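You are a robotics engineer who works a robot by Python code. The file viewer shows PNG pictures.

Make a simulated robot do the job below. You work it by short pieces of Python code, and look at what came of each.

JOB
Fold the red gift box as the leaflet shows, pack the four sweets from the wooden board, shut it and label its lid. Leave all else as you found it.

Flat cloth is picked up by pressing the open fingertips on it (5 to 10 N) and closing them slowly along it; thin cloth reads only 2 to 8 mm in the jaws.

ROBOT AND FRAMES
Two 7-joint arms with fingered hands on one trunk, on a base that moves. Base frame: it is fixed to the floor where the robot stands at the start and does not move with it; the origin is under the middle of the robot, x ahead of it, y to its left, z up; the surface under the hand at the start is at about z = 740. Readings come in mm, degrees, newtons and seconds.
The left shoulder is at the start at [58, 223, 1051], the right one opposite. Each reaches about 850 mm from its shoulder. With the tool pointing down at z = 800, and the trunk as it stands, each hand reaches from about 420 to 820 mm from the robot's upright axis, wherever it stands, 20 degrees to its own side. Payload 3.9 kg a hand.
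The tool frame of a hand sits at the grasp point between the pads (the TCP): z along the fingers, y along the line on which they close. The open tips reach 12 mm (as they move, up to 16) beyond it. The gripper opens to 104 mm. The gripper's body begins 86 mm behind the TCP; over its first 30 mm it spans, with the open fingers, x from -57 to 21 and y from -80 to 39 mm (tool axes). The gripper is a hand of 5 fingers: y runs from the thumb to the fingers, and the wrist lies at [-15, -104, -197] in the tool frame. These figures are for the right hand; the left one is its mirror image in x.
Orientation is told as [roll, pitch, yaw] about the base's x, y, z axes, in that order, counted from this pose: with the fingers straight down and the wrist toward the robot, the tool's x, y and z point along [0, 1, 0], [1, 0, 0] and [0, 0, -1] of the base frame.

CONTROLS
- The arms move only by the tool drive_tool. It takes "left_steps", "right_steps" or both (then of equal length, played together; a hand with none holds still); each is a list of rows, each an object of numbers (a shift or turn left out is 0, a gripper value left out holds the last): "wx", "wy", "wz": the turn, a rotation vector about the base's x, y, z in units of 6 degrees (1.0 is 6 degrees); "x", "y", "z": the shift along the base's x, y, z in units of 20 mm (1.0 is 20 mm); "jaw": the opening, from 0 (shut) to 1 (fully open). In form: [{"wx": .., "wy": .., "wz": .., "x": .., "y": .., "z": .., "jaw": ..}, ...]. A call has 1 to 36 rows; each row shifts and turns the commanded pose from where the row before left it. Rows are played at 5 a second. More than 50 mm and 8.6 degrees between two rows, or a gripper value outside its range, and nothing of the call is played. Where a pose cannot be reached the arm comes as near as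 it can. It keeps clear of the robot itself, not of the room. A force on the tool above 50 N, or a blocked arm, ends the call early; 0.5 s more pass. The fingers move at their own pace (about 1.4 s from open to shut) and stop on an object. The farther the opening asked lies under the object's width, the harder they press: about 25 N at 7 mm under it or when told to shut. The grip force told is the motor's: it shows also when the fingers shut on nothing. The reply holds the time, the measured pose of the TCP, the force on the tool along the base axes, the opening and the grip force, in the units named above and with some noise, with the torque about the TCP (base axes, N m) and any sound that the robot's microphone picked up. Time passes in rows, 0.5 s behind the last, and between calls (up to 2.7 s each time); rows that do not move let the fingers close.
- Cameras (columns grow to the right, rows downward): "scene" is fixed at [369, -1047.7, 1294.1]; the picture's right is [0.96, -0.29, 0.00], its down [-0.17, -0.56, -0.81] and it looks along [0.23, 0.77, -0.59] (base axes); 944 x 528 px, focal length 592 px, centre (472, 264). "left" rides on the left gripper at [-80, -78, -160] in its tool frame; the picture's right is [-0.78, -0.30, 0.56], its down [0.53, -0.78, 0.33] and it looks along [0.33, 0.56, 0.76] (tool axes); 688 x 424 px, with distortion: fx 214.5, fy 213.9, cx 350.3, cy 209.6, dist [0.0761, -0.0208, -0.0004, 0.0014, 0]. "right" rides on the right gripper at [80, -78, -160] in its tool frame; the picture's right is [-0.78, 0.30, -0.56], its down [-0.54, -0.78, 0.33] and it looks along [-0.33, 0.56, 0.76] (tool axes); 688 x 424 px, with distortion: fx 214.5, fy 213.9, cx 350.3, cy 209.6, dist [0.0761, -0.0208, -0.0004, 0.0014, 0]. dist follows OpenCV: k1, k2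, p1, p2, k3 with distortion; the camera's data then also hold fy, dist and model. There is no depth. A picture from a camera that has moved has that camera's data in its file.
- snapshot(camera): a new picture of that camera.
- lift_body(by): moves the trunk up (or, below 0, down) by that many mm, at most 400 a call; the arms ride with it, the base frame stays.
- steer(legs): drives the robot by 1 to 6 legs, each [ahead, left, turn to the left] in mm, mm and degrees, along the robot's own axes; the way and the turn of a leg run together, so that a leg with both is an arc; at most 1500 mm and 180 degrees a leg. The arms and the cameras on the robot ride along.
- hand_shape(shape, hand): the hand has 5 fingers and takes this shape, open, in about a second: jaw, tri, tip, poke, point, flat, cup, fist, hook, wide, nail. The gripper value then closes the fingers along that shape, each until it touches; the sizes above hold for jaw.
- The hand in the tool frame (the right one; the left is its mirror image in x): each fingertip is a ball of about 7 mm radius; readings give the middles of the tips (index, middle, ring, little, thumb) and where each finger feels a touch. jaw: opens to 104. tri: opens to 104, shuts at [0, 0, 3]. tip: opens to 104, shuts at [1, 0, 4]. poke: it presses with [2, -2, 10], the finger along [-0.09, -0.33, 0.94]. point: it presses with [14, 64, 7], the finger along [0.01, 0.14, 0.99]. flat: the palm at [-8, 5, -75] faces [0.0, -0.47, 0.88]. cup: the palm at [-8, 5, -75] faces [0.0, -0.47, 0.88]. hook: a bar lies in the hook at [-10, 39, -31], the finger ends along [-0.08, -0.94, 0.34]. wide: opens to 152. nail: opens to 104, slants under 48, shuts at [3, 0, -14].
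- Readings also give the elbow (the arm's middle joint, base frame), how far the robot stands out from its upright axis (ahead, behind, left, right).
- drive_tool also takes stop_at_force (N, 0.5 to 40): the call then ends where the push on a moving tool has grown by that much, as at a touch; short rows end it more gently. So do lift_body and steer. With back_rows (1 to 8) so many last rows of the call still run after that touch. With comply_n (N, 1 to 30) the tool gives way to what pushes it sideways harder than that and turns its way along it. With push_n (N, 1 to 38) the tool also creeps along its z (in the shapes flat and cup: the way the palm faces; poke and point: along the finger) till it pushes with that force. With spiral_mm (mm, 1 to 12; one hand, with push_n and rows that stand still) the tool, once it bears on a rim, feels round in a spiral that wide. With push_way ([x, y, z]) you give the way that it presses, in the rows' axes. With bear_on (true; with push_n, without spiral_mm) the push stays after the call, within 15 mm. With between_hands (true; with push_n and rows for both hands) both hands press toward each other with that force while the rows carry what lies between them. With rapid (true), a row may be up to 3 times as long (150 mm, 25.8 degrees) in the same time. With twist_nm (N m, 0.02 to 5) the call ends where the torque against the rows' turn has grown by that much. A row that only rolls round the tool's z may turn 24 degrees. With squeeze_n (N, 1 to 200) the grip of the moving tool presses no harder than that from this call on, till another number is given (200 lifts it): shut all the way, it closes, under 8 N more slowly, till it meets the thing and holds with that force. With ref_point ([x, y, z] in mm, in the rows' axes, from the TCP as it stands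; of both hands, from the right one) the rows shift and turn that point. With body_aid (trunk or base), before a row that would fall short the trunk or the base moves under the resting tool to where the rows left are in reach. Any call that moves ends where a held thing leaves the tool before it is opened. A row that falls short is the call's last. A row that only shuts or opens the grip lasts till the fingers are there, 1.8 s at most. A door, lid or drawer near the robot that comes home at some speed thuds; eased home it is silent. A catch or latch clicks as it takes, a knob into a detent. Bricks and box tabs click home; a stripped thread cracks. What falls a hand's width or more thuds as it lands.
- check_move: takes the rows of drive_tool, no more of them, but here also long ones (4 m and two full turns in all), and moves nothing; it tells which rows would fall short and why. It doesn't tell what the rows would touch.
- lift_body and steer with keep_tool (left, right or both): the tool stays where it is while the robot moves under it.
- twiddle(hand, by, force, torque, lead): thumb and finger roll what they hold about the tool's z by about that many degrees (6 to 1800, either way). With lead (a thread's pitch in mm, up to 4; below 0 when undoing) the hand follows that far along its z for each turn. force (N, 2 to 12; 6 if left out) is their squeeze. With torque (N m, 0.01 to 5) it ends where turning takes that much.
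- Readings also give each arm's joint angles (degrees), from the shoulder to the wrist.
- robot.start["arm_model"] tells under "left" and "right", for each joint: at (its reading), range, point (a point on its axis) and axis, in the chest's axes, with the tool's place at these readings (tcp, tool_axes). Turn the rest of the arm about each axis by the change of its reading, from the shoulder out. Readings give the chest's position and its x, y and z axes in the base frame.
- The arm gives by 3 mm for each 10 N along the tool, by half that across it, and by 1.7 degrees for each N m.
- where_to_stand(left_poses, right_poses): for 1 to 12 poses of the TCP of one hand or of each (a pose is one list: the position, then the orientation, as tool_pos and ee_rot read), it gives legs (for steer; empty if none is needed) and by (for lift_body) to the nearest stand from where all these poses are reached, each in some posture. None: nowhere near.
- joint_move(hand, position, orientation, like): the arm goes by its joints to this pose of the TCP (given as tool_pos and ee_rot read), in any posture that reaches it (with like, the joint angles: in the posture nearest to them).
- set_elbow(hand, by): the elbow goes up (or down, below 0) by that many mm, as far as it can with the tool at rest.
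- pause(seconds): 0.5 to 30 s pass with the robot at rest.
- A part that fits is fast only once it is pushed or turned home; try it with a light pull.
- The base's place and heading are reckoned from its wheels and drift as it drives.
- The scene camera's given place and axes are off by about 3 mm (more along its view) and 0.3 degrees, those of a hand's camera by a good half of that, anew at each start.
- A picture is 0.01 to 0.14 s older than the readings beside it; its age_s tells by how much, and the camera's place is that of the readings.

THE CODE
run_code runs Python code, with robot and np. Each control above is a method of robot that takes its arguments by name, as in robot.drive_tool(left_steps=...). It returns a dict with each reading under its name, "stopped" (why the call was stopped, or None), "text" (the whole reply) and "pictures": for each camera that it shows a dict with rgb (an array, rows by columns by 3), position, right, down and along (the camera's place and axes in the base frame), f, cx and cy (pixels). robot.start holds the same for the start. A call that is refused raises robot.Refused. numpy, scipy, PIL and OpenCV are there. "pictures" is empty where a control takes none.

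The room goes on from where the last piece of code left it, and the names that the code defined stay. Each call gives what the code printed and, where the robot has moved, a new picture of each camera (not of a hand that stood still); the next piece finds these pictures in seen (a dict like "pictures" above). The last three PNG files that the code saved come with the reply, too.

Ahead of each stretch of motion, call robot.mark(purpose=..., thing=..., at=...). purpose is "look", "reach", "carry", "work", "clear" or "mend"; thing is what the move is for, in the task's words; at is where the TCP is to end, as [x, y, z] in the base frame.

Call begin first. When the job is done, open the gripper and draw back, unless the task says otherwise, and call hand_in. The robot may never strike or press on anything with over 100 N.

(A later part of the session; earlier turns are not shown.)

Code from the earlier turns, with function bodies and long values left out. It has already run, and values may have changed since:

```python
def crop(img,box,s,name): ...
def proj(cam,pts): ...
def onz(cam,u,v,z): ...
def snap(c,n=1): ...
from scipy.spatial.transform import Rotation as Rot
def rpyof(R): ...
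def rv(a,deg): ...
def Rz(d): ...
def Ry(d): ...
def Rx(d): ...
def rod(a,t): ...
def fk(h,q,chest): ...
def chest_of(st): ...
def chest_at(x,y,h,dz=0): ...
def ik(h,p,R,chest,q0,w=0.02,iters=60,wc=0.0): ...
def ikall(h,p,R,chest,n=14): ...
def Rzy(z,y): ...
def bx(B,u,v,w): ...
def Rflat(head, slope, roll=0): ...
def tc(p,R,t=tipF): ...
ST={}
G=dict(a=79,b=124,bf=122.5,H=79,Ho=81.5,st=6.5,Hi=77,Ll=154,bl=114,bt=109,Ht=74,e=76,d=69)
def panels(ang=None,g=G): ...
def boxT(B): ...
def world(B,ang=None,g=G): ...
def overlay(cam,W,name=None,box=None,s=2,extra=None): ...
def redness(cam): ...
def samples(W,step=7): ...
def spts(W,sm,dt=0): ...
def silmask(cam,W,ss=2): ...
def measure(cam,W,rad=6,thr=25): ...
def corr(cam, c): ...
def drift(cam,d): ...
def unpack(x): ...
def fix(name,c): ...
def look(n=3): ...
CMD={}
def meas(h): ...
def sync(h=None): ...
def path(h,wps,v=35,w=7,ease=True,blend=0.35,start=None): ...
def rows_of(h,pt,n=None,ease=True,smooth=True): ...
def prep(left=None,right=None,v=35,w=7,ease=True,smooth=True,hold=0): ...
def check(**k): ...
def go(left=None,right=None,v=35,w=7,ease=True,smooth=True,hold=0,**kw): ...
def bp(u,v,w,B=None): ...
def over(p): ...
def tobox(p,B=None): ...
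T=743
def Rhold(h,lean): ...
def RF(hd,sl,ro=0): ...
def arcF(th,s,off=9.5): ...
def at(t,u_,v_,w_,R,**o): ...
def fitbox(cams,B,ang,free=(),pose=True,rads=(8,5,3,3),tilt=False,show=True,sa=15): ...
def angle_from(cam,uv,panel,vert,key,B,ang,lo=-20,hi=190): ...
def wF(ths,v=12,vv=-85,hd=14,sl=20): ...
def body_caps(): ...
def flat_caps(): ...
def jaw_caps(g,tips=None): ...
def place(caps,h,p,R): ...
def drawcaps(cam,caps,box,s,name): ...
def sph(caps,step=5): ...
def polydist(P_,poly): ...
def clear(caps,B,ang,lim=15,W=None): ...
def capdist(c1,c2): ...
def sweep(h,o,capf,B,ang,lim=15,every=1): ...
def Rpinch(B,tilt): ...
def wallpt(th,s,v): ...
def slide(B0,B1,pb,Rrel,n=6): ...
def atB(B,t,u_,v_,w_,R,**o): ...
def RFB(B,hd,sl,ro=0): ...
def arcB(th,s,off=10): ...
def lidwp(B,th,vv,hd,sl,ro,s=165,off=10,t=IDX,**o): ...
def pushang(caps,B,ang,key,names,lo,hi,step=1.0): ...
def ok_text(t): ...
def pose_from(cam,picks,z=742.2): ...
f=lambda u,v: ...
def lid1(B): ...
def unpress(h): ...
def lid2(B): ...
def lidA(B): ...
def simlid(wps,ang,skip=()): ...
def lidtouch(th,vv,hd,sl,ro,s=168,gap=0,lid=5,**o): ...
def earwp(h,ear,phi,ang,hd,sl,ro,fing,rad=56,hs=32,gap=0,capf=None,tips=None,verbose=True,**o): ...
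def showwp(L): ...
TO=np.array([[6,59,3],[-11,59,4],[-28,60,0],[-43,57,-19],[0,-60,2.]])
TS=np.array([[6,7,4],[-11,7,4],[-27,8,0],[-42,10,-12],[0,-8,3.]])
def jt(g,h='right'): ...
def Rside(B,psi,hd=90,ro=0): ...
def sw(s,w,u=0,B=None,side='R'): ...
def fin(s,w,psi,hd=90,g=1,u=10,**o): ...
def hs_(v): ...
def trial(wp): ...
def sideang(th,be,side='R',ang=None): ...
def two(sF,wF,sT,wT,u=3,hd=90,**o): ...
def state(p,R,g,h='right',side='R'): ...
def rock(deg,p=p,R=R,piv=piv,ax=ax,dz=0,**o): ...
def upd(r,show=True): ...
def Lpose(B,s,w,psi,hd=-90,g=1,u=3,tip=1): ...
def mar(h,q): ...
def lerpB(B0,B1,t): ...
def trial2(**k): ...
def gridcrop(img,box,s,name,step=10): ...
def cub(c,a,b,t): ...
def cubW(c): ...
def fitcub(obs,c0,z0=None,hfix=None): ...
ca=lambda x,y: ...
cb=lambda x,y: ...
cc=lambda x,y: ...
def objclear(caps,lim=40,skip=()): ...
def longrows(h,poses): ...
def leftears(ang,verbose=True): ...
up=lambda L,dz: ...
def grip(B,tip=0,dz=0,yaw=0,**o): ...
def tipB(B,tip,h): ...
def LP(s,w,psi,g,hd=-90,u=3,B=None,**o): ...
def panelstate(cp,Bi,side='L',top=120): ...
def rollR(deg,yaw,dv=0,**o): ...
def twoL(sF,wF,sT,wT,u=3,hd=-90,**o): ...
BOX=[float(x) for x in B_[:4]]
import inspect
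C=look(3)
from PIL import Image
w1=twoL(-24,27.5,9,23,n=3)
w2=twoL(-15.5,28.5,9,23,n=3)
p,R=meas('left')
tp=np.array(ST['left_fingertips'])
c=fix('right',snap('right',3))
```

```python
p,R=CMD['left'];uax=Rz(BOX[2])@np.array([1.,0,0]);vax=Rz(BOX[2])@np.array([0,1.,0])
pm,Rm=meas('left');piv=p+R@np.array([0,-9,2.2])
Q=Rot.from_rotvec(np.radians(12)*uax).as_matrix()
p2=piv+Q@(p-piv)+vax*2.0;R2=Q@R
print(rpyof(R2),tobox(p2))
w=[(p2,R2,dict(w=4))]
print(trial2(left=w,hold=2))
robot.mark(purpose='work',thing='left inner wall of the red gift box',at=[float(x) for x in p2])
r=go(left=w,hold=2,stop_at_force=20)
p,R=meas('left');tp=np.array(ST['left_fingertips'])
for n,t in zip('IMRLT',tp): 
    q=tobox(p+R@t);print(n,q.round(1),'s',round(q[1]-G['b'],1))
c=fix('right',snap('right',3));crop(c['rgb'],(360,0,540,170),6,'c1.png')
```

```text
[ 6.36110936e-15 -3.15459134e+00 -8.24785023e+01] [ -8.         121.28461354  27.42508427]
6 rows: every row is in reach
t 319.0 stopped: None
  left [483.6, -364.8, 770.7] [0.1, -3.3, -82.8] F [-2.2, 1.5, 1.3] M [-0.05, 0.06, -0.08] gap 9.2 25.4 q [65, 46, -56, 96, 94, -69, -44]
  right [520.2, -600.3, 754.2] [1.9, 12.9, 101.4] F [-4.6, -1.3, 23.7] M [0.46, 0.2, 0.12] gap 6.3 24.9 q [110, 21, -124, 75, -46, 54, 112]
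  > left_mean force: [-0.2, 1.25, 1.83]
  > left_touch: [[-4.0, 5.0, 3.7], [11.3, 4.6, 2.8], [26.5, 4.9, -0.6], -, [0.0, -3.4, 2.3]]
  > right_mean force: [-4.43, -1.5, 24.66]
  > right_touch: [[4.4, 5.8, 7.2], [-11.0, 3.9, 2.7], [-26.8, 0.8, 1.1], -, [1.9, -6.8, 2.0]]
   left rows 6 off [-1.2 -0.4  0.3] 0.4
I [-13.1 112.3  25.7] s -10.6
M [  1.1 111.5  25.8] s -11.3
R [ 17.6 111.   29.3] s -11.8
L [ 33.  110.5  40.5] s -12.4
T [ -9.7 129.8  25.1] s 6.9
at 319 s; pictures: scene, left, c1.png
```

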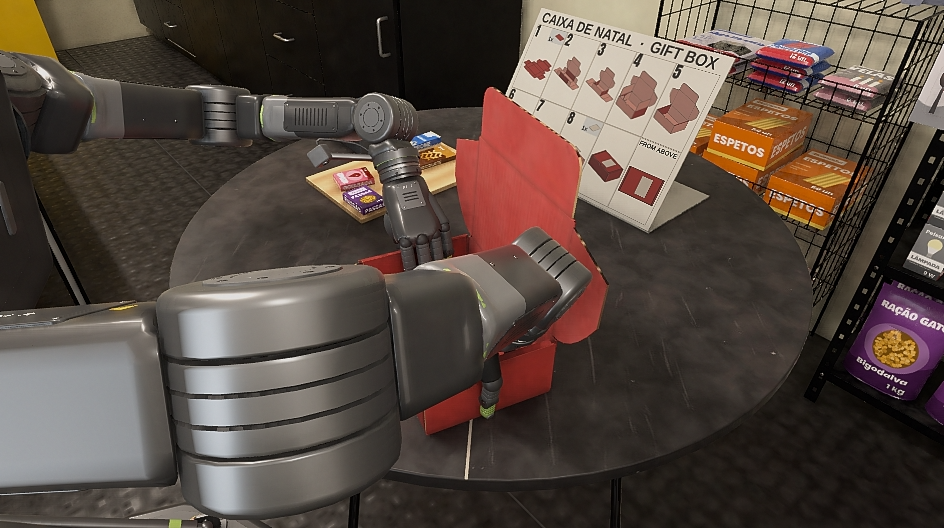

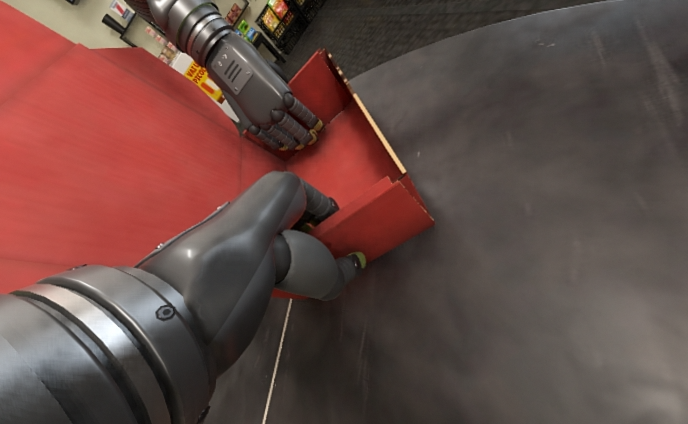

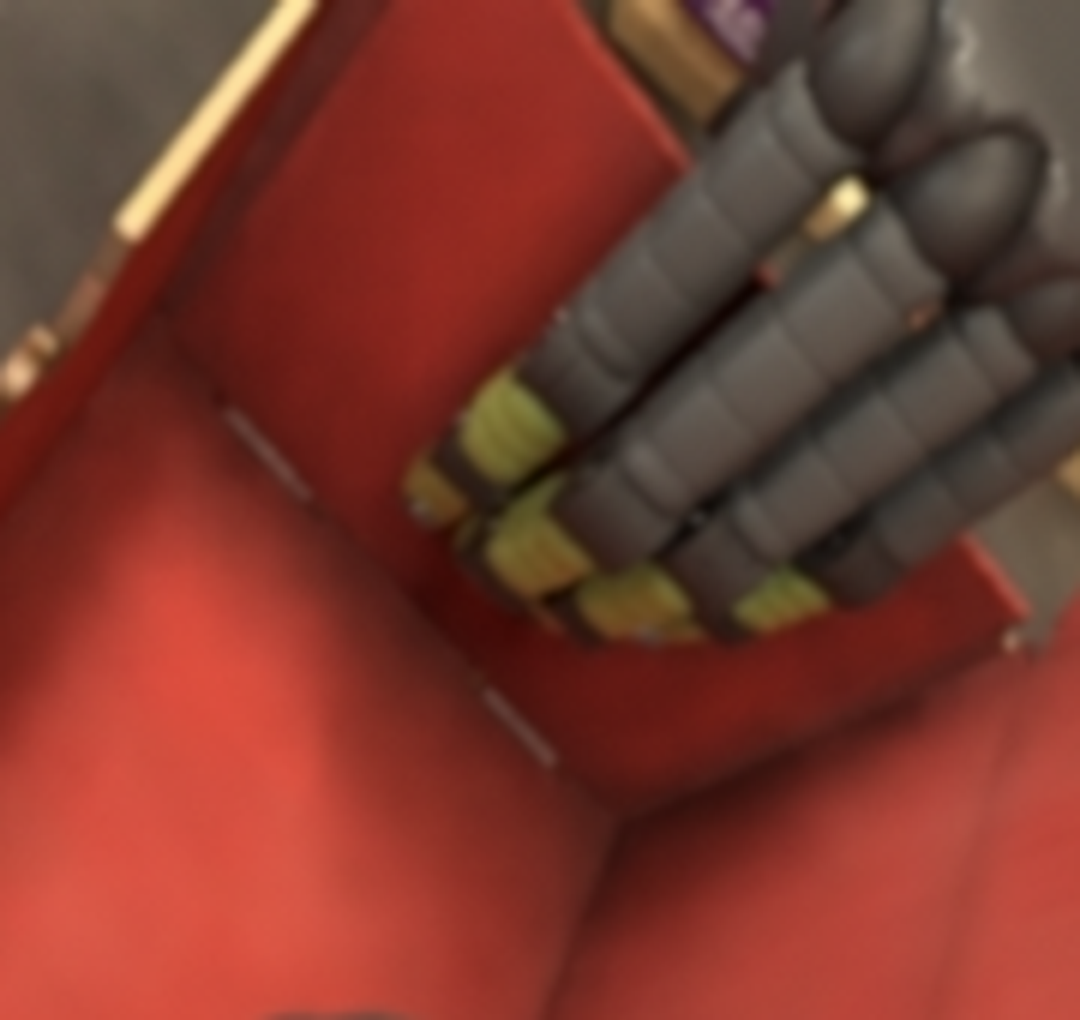

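```python
p,R=CMD['left'];q=tobox(p);p2=bp(q[0],q[1],3)
w=[(p2,R,dict(v=4))]
print(trial2(left=w,hold=2))
robot.mark(purpose='work',thing='left inner wall of the red gift box',at=[float(x) for x in p2])
r=go(left=w,hold=2,stop_at_force=22,squeeze_n=10)
p,R=meas('left');tp=np.array(ST['left_fingertips'])
for n,t in zip('IMRLT',tp): 
    q=tobox(p+R@t);print(n,q.round(1),'s',round(q[1]-G['b'],1))
c=fix('right',snap('right',3));crop(c['rgb'],(360,0,540,170),6,'c1.png')
```

```text
10 rows: every row is in reach
t 321.1 stopped: None
  left [484.0, -365.2, 754.2] [0.5, -3.7, -82.6] F [-0.1, 0.6, 16.2] M [-0.09, 0.03, -0.04] gap 8.9 10.1 q [62, 46, -56, 95, 94, -67, -46]
  right [520.1, -600.4, 754.2] [1.7, 12.9, 101.3] F [-2.3, -1.1, 24.0] M [0.46, 0.24, 0.08] gap 6.3 25.1 q [110, 21, -124, 74, -46, 54, 112]
  > left_mean force: [-0.98, 0.58, 16.31]
  > left_touch: [[-8.7, 8.1, 9.0], [11.1, 3.9, 1.4], -, -, [-0.5, -5.5, 3.8]]
  > right_mean force: [-2.64, -0.55, 22.98]
  > right_touch: [[5.7, 6.0, 7.4], [-11.2, 2.8, 2.6], [-27.1, 0.7, 0.6], -, [1.9, -6.6, 2.4]]
   left rows 10 off [-0.8 -0.8  8.2] 0.7
I [-14.5 111.5   7.5] s -11.4
M [  1.5 111.1   9.4] s -11.8
R [ 18.7 109.8  13.3] s -13.1
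L [ 33.3 110.3  24.4] s -12.6
T [ -8.9 131.    8.4] s 8.1
at 321 s; pictures: scene, left, c1.png
```

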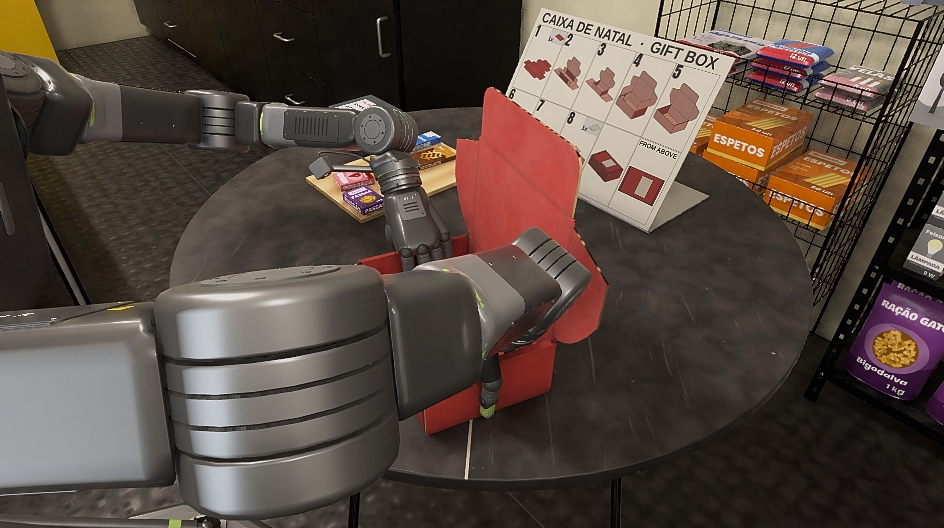

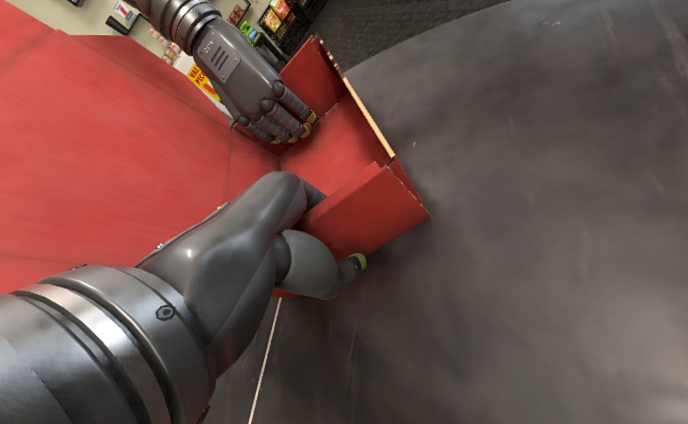

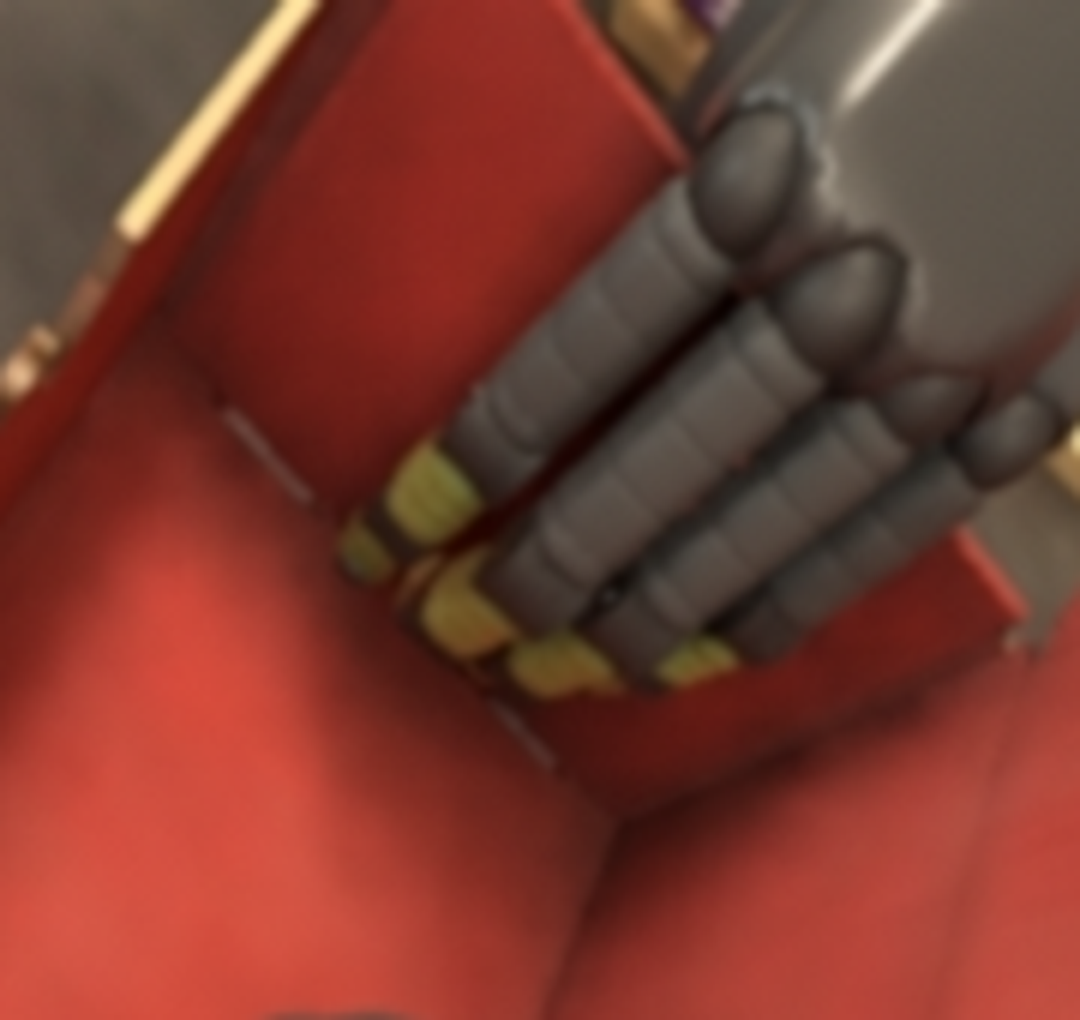

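```python
print(r['text'])
C=look(4)
crop(C['left']['rgb'],(350,130,450,240),10,'c1.png')
crop(C['left']['rgb'],(260,20,380,170),8,'c2.png')
crop(C['right']['rgb'],(240,150,400,270),8,'c3.png')
```

```text
time: 321.1
left_tool_pos: [484.0, -365.2, 754.2]
left_ee_rot: [0.5, -3.7, -82.6]
left_wrist_force: [-0.1, 0.6, 16.2]
left_mean force: [-0.98, 0.58, 16.31]
left_moment: [-0.09, 0.03, -0.04]
left_finger_gap: 8.9
left_finger_force: 10.1
left_shape: jaw
left_fingertips: [[-5.6, 8.9, 4.2], [10.4, 9.4, 2.5], [27.6, 10.9, -1.2], [42.3, 11.1, -12.1], [0.0, -10.5, 2.1]]
left_touch: [[-8.7, 8.1, 9.0], [11.1, 3.9, 1.4], -, -, [-0.5, -5.5, 3.8]]
left_joint angles: [62.5, 45.5, -56.0, 94.7, 93.5, -67.2, -46.4]
left_elbow: [242.2, -66.7, 913.7]
right_tool_pos: [520.1, -600.4, 754.2]
right_ee_rot: [1.7, 12.9, 101.3]
right_wrist_force: [-2.3, -1.1, 24.0]
right_mean force: [-2.64, -0.55, 22.98]
right_moment: [0.46, 0.24, 0.08]
right_finger_gap: 6.3
right_finger_force: 25.1
right_shape: jaw
right_fingertips: [[6.9, 6.5, 2.5], [-11.0, 7.4, 1.6], [-26.9, 6.7, -0.6], [-42.9, 7.6, -12.4], [1.9, -10.9, 2.9]]
right_touch: [[5.7, 6.0, 7.4], [-11.2, 2.8, 2.6], [-27.1, 0.7, 0.6], -, [1.9, -6.6, 2.4]]
right_joint angles: [109.6, 21.0, -123.9, 74.5, -45.5, 54.0, 112.0]
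right_elbow: [350.4, -839.5, 1095.7]
left joints allow a turn about the tool's z of: [140.0, -190.0]
trunk travel left (down, up): [-175.0, 216.0]
robot x, y, heading: [-17.1, -513.4, -0.4]
stands out: [624.0, 425.0, 525.0, 405.0]
chest position: [0.0, -511.0, 1056.4]
chest axes: [[0.9865, -0.0045, -0.164], [0.0045, 1.0, -0.0006], [0.164, -0.0002, 0.9865]]
at 321 s; pictures: c1.png, c2.png, c3.png
```

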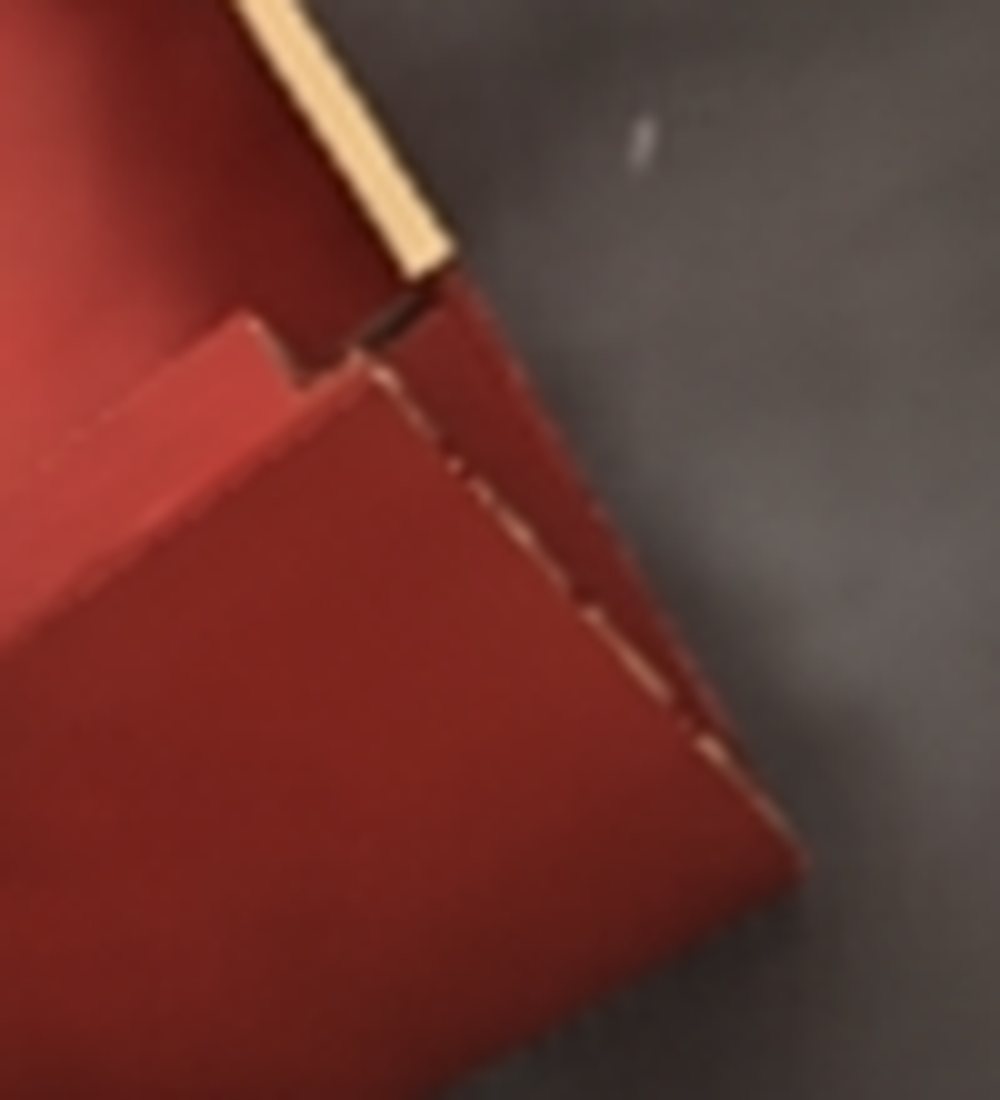

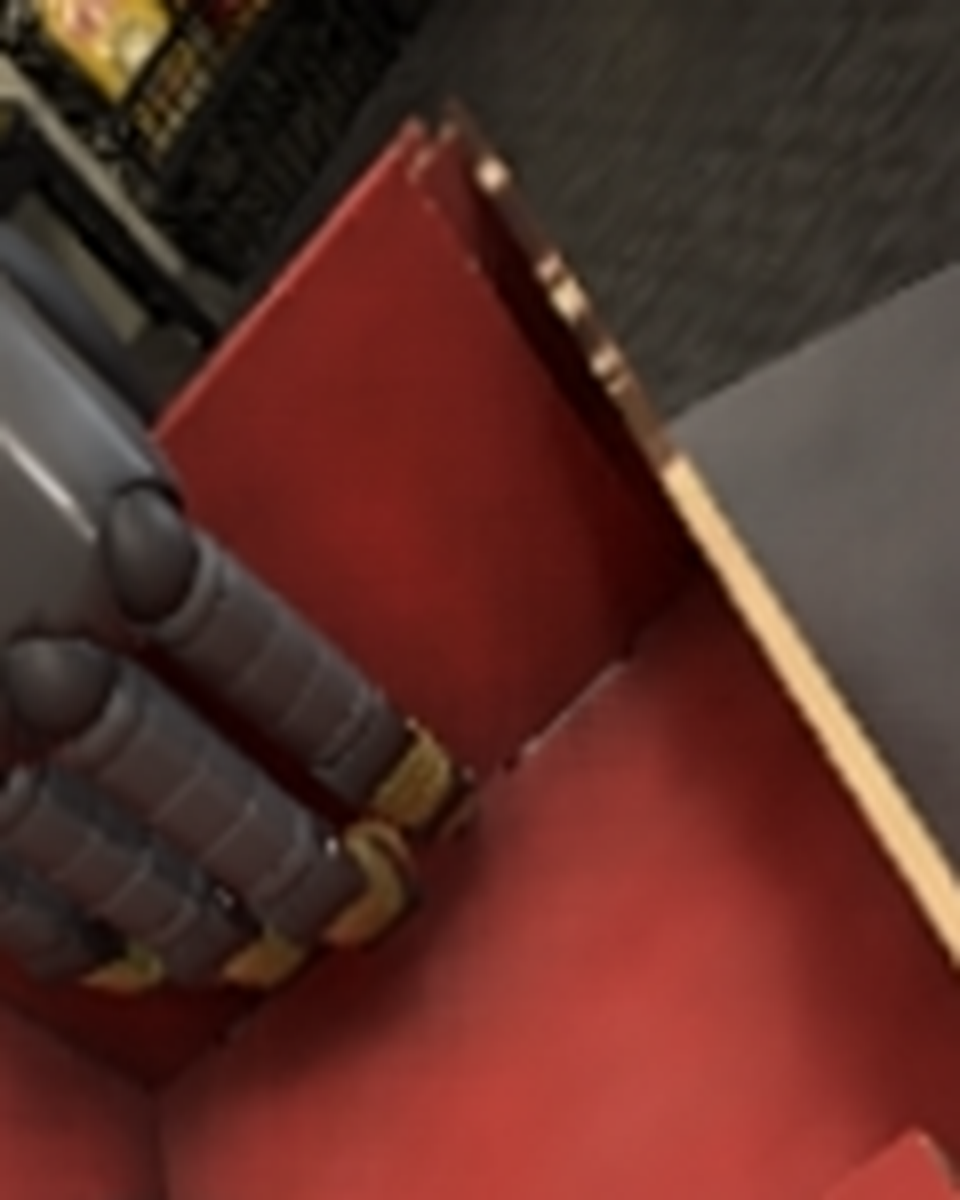

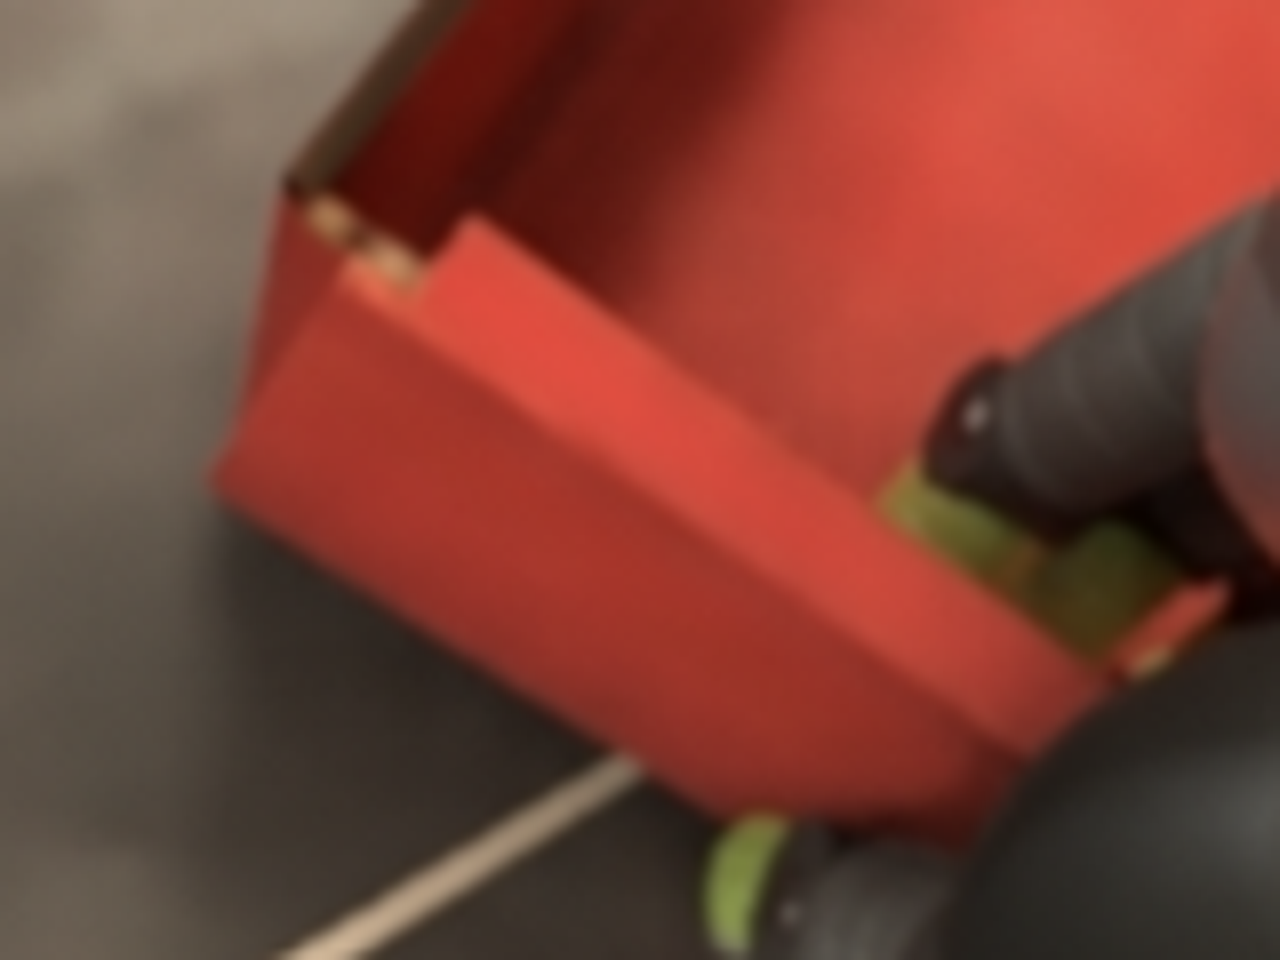

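```python
CMD['left']=(p2,w[0][1])
robot.mark(purpose='work',thing='left inner wall of the red gift box',at=[float(x) for x in meas('left')[0]])
r=upd(robot.drive_tool(left_steps=[{'jaw':0.0}]*3,squeeze_n=200))
print(ST['left_fingertips'])
C=look(4)
crop(C['left']['rgb'],(350,130,450,240),10,'c1.png');crop(C['right']['rgb'],(360,0,540,170),6,'c2.png')
```

```text
t 322.2 stopped: None
  left [484.2, -365.0, 753.9] [0.5, -3.5, -82.7] F [-1.3, 1.7, 15.1] M [-0.03, 0.02, -0.13] gap 7.1 25.3 q [63, 46, -56, 95, 94, -67, -47]
  right [520.2, -600.4, 754.2] [1.7, 13.0, 101.3] F [-2.2, 0.9, 22.6] M [0.42, 0.2, 0.13] gap 6.3 25.1 q [110, 21, -124, 74, -46, 54, 112]
  > left_mean force: [-0.78, 1.44, 15.58]
  > left_touch: [[-7.2, 6.7, 6.1], [11.4, 3.7, 2.2], [27.0, 4.3, -1.5], [41.9, 4.9, -12.2], [0.7, -5.3, 1.3]]
  > right_mean force: [-2.6, -0.81, 23.07]
  > right_touch: [[4.9, 6.1, 7.4], [-11.0, 2.8, 2.9], [-26.1, 1.5, 1.2], -, [2.0, -6.5, 1.7]]
[[-4.7, 9.1, 3.4], [10.7, 9.4, 1.6], [26.5, 9.5, 0.1], [42.5, 10.2, -12.2], [0.5, -8.9, 2.1]]
at 322 s; pictures: scene, c1.png, c2.png
```

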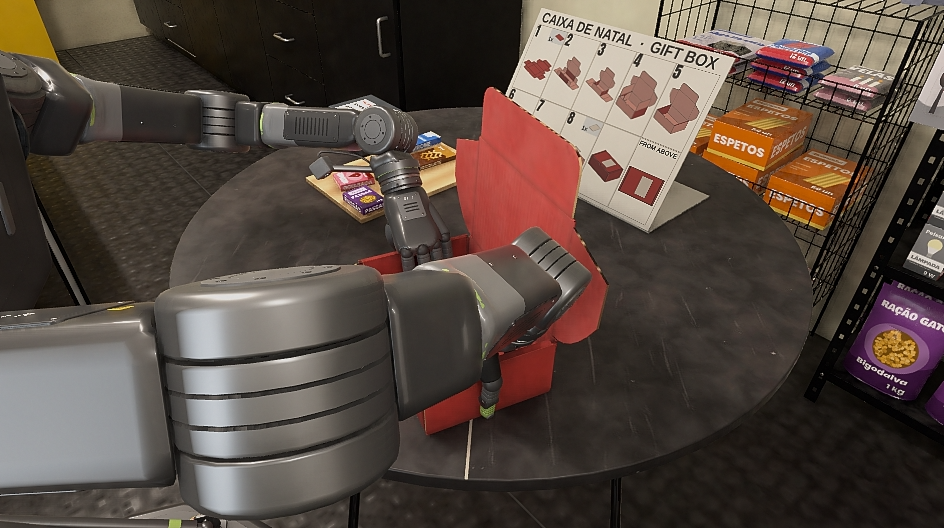

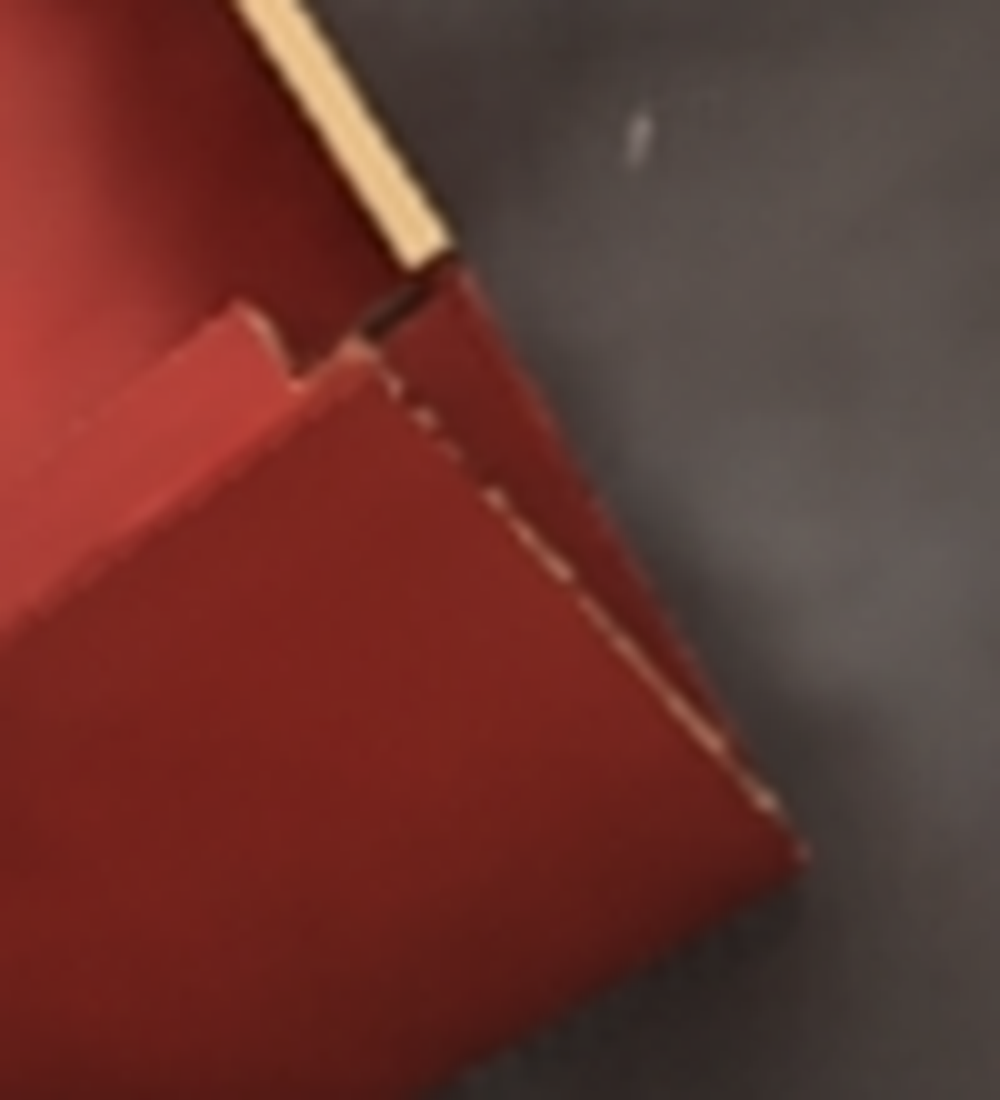

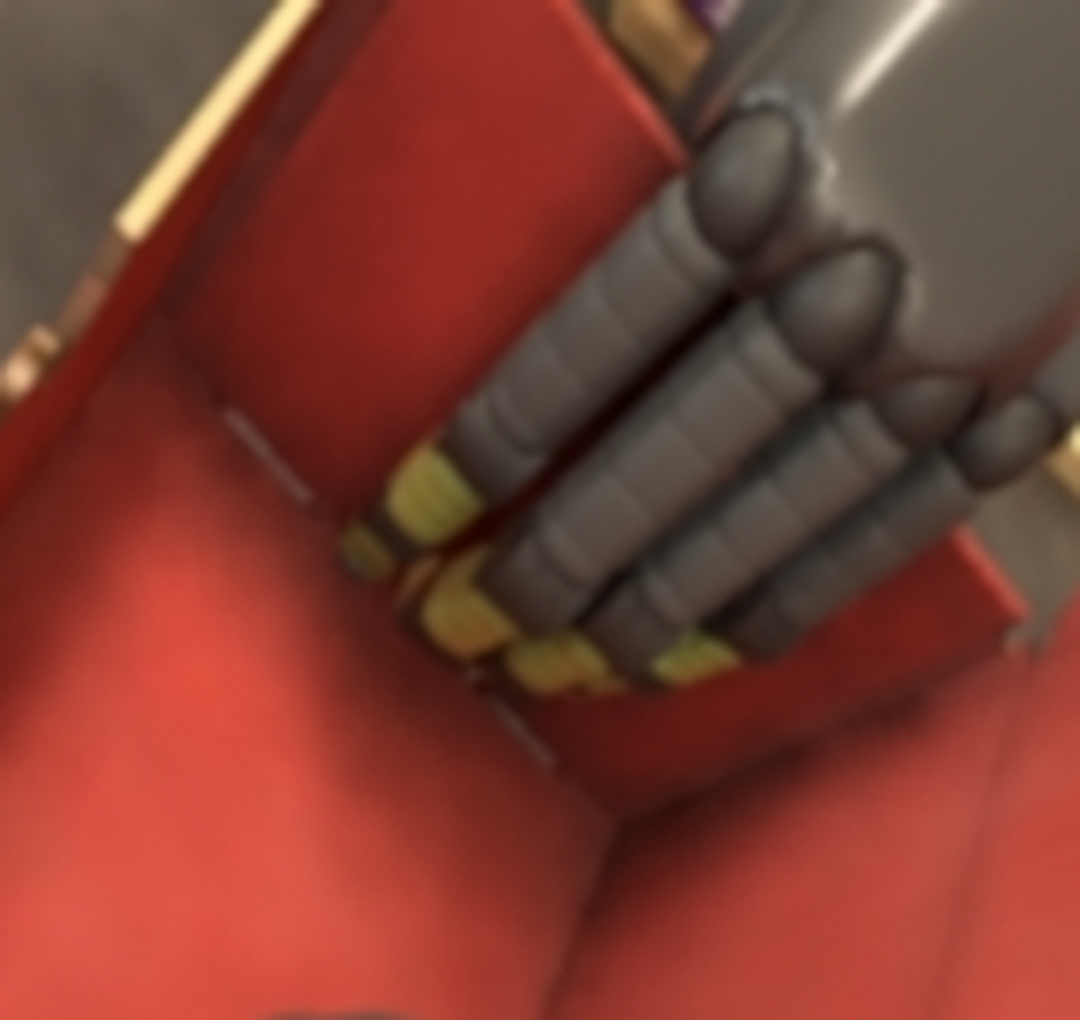

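```python
p,R=CMD['left'];pm,Rm=meas('left');piv=p+R@np.array([0,-3,2.5])
Q=Rot.from_rotvec(np.radians(-10)*uax).as_matrix()
p2=piv+Q@(p-piv);R2=Q@R
print(rpyof(R2),tobox(p2))
w=[(p2,R2,dict(w=3))]
print(trial2(left=w,hold=2))
robot.mark(purpose='work',thing='left inner wall of the red gift box',at=[float(x) for x in pm])
r=go(left=w,hold=2,stop_at_force=16,squeeze_n=12)
if not r['stopped']: CMD['left']=(p2,R2)
print(ST['left_fingertips'])
C=look(4)
crop(C['left']['rgb'],(340,130,450,240),10,'c1.png');crop(C['right']['rgb'],(360,0,540,170),6,'c2.png')
```

```text
[  0.         -13.15459134 -82.4785023 ] [ -8.         121.79016143   3.45583425]
7 rows: every row is in reach
t 323.8 stopped: None
  left [484.2, -365.2, 754.2] [0.7, -11.5, -83.4] F [-0.4, -3.3, 14.5] M [0.99, 0.18, -0.57] gap 9.1 11.8 q [58, 47, -52, 93, 101, -64, -55]
  right [520.2, -600.4, 754.2] [1.7, 12.9, 101.3] F [-3.0, 1.5, 22.3] M [0.44, 0.18, 0.1] gap 6.3 25.0 q [110, 21, -124, 74, -46, 54, 112]
  > left_mean force: [-0.75, -1.99, 15.9]
  > left_touch: [[-6.6, 3.4, 3.4], [11.2, 3.8, 0.3], [27.6, 4.5, -1.6], [47.4, 16.6, -62.3], [-1.3, -8.7, 7.0]]
  > right_mean force: [-2.76, 0.55, 22.84]
  > right_touch: [[4.5, 6.0, 7.7], [-10.3, 3.0, 3.3], [-27.1, 1.2, 1.3], -, [2.3, -6.7, 1.8]]
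   left rows 7 off [-0.5 -1.3  7.7] 1.9
[[-5.4, 9.2, 4.3], [10.7, 9.4, 1.6], [27.5, 10.1, -0.4], [41.8, 11.2, -10.9], [-0.3, -11.0, 2.4]]
at 324 s; pictures: scene, left, c1.png, c2.png
```

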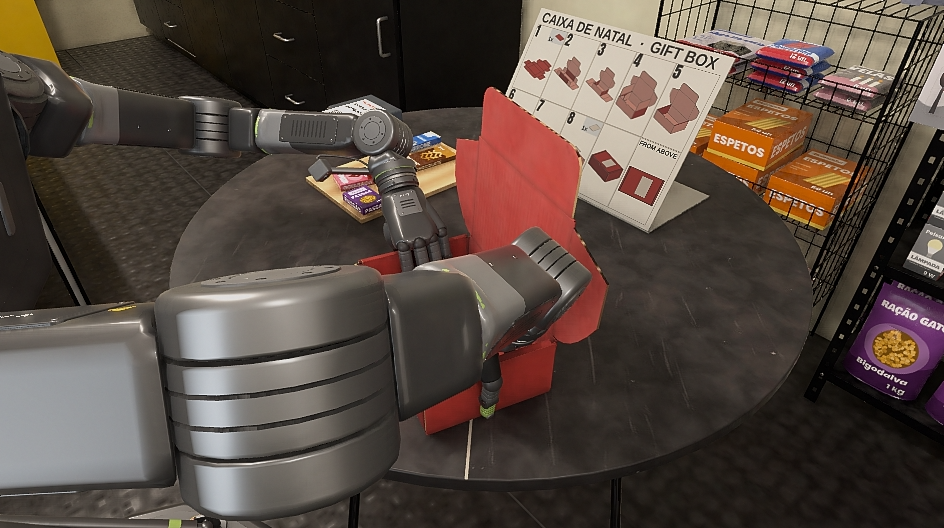

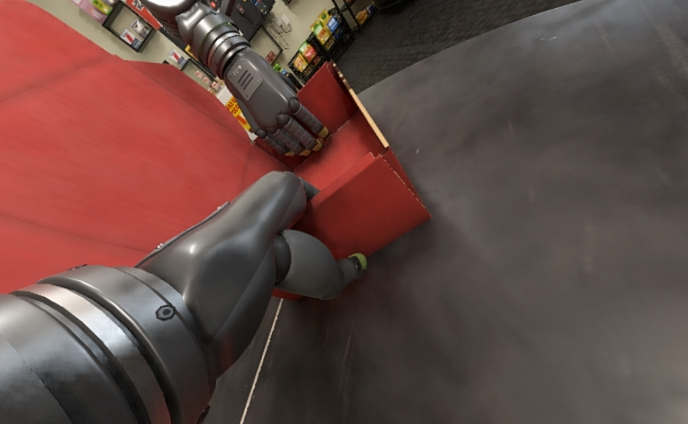

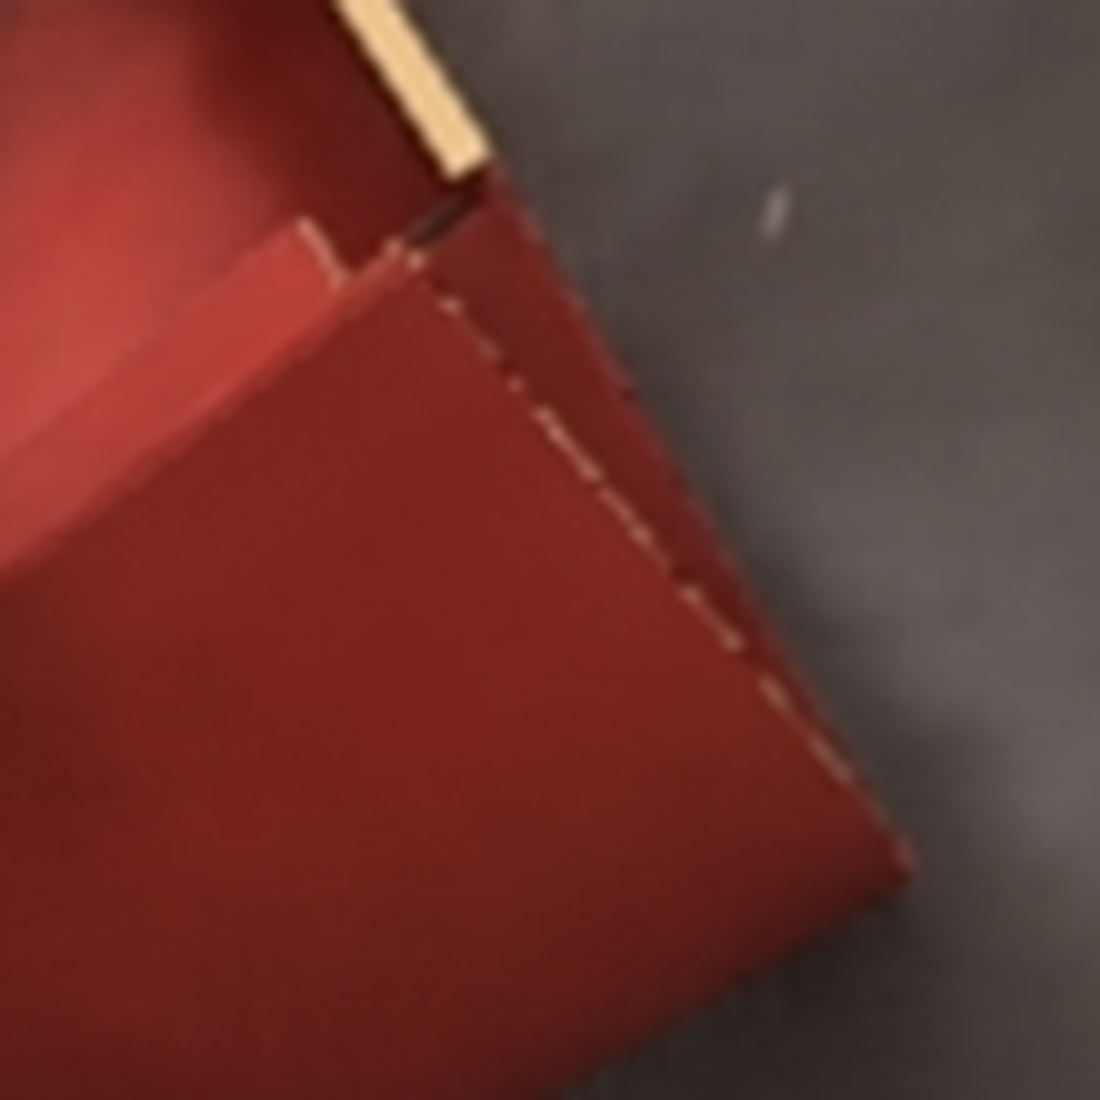

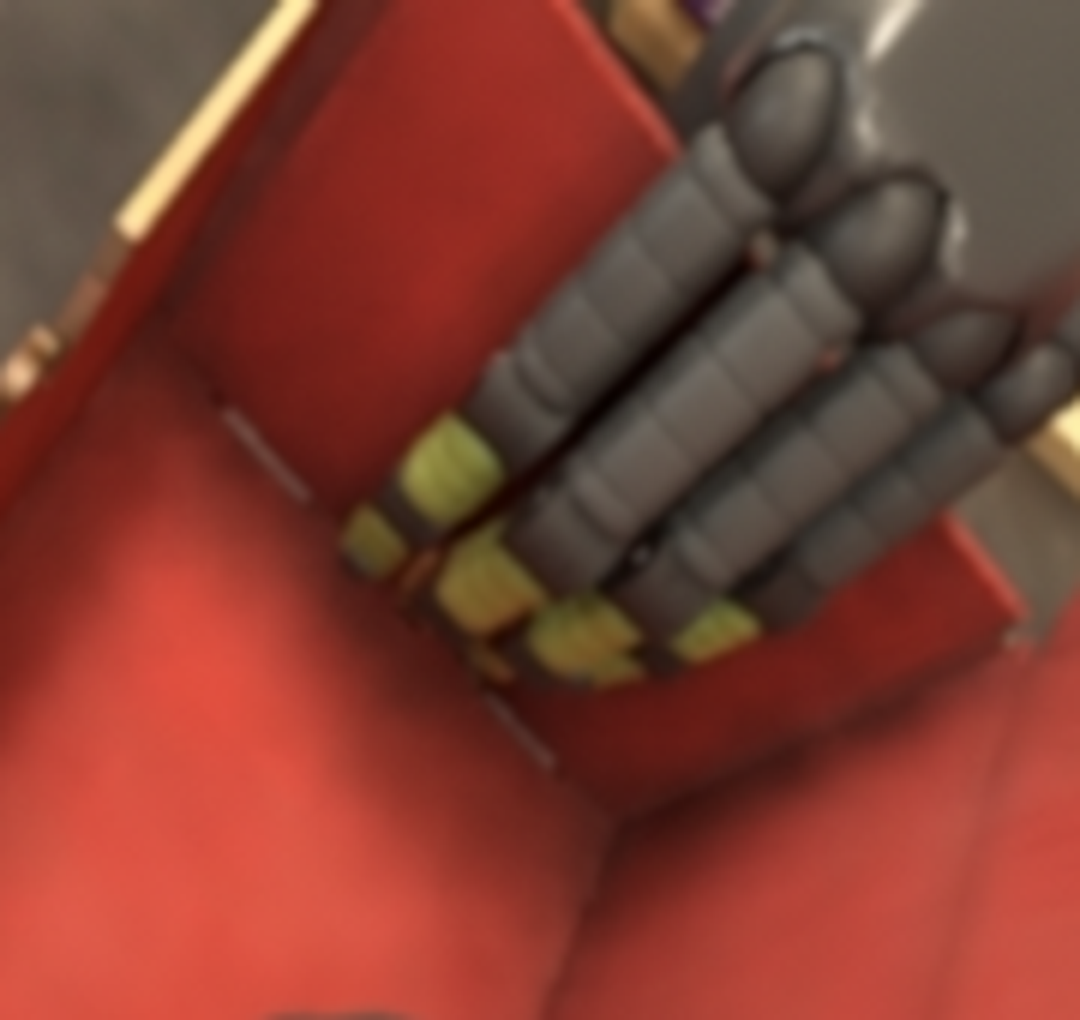

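```python
def striptest(cam,Bpx,Cpx,side):
    sg=1 if side=='L' else -1
    pB=onz(cam,Bpx,T+81.5) if True else None
    q=tobox(pB);print(side,'B at',q.round(1),'cam',tobox(cam['position']).round(1))
    b0=proj(cam,pB)
    for t in(-10,0,10,20,30):
        c=bp(q[0],q[1]-sg*6.65*np.cos(np.radians(t)),q[2]+6.65*np.sin(np.radians(t)))
        print('  tilt',t,(np.ravel(proj(cam,c))-np.ravel(b0)).round(1),'seen',(np.array(Cpx)-Bpx).round(1))
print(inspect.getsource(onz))
striptest(C['left'],np.array([374.3,158.5]),np.array([370.3,151.8]),'L')
striptest(C['right'],np.array([240+415/8,150+293/8]),np.array([240+470/8,150+215/8]),'R')
crop(C['scene']['rgb'],(345,225,485,285),9,'c1.png')
crop(C['right']['rgb'],(275,160,325,205),20,'c2.png')
crop(C['left']['rgb'],(355,135,405,180),20,'c3.png')
```

```text
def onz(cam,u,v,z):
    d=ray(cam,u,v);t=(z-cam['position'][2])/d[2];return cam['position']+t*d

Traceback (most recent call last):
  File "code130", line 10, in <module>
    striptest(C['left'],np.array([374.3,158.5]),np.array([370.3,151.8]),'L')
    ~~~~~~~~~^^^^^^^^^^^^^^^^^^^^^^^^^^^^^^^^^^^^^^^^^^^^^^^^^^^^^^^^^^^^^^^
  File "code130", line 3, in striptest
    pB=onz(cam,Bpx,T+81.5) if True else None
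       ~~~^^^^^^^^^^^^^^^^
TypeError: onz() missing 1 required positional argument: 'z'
at 324 s; pictures: none, as the robot has not moved
```

```python
def striptest(cam,Bpx,Cpx,side):
    sg=1 if side=='L' else -1
    pB=onz(cam,Bpx[0],Bpx[1],T+81.5)
    q=tobox(pB);print(side,'B at',q.round(1),'cam',tobox(cam['position']).round(1))
    b0=proj(cam,pB)
    for t in(-10,0,10,20,30):
        c=bp(q[0],q[1]-sg*6.65*np.cos(np.radians(t)),q[2]+6.65*np.sin(np.radians(t)))
        print('  tilt',t,(np.ravel(proj(cam,c))-np.ravel(b0)).round(1),'seen',(np.array(Cpx)-Bpx).round(1))
striptest(C['left'],np.array([374.3,158.5]),np.array([370.3,151.8]),'L')
striptest(C['right'],np.array([240+415/8,150+293/8]),np.array([240+470/8,150+215/8]),'R')
crop(C['scene']['rgb'],(345,225,485,285),9,'c1.png')
crop(C['right']['rgb'],(275,160,325,205),20,'c2.png')
crop(C['left']['rgb'],(355,135,405,180),20,'c3.png')
```

```text
L B at [-74.1 130.5  81.5] cam [-88.1 230.3 151.3]
  tilt -10 [-2.  -4.7] seen [-4.  -6.7]
  tilt 0 [-3.1 -6.1] seen [-4.  -6.7]
  tilt 10 [-4.2 -7.3] seen [-4.  -6.7]
  tilt 20 [-5.2 -8.3] seen [-4.  -6.7]
  tilt 30 [-6.  -9.1] seen [-4.  -6.7]
R B at [ -75.6 -124.1   81.5] cam [ -76.9 -161.5  188.1]
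  tilt -10 [ 6.7 -9. ] seen [ 6.9 -9.8]
  tilt 0 [ 7.3 -9.8] seen [ 6.9 -9.8]
  tilt 10 [  7.7 -10.3] seen [ 6.9 -9.8]
  tilt 20 [  7.9 -10.5] seen [ 6.9 -9.8]
  tilt 30 [  7.9 -10.4] seen [ 6.9 -9.8]
at 324 s; pictures: c1.png, c2.png, c3.png
```

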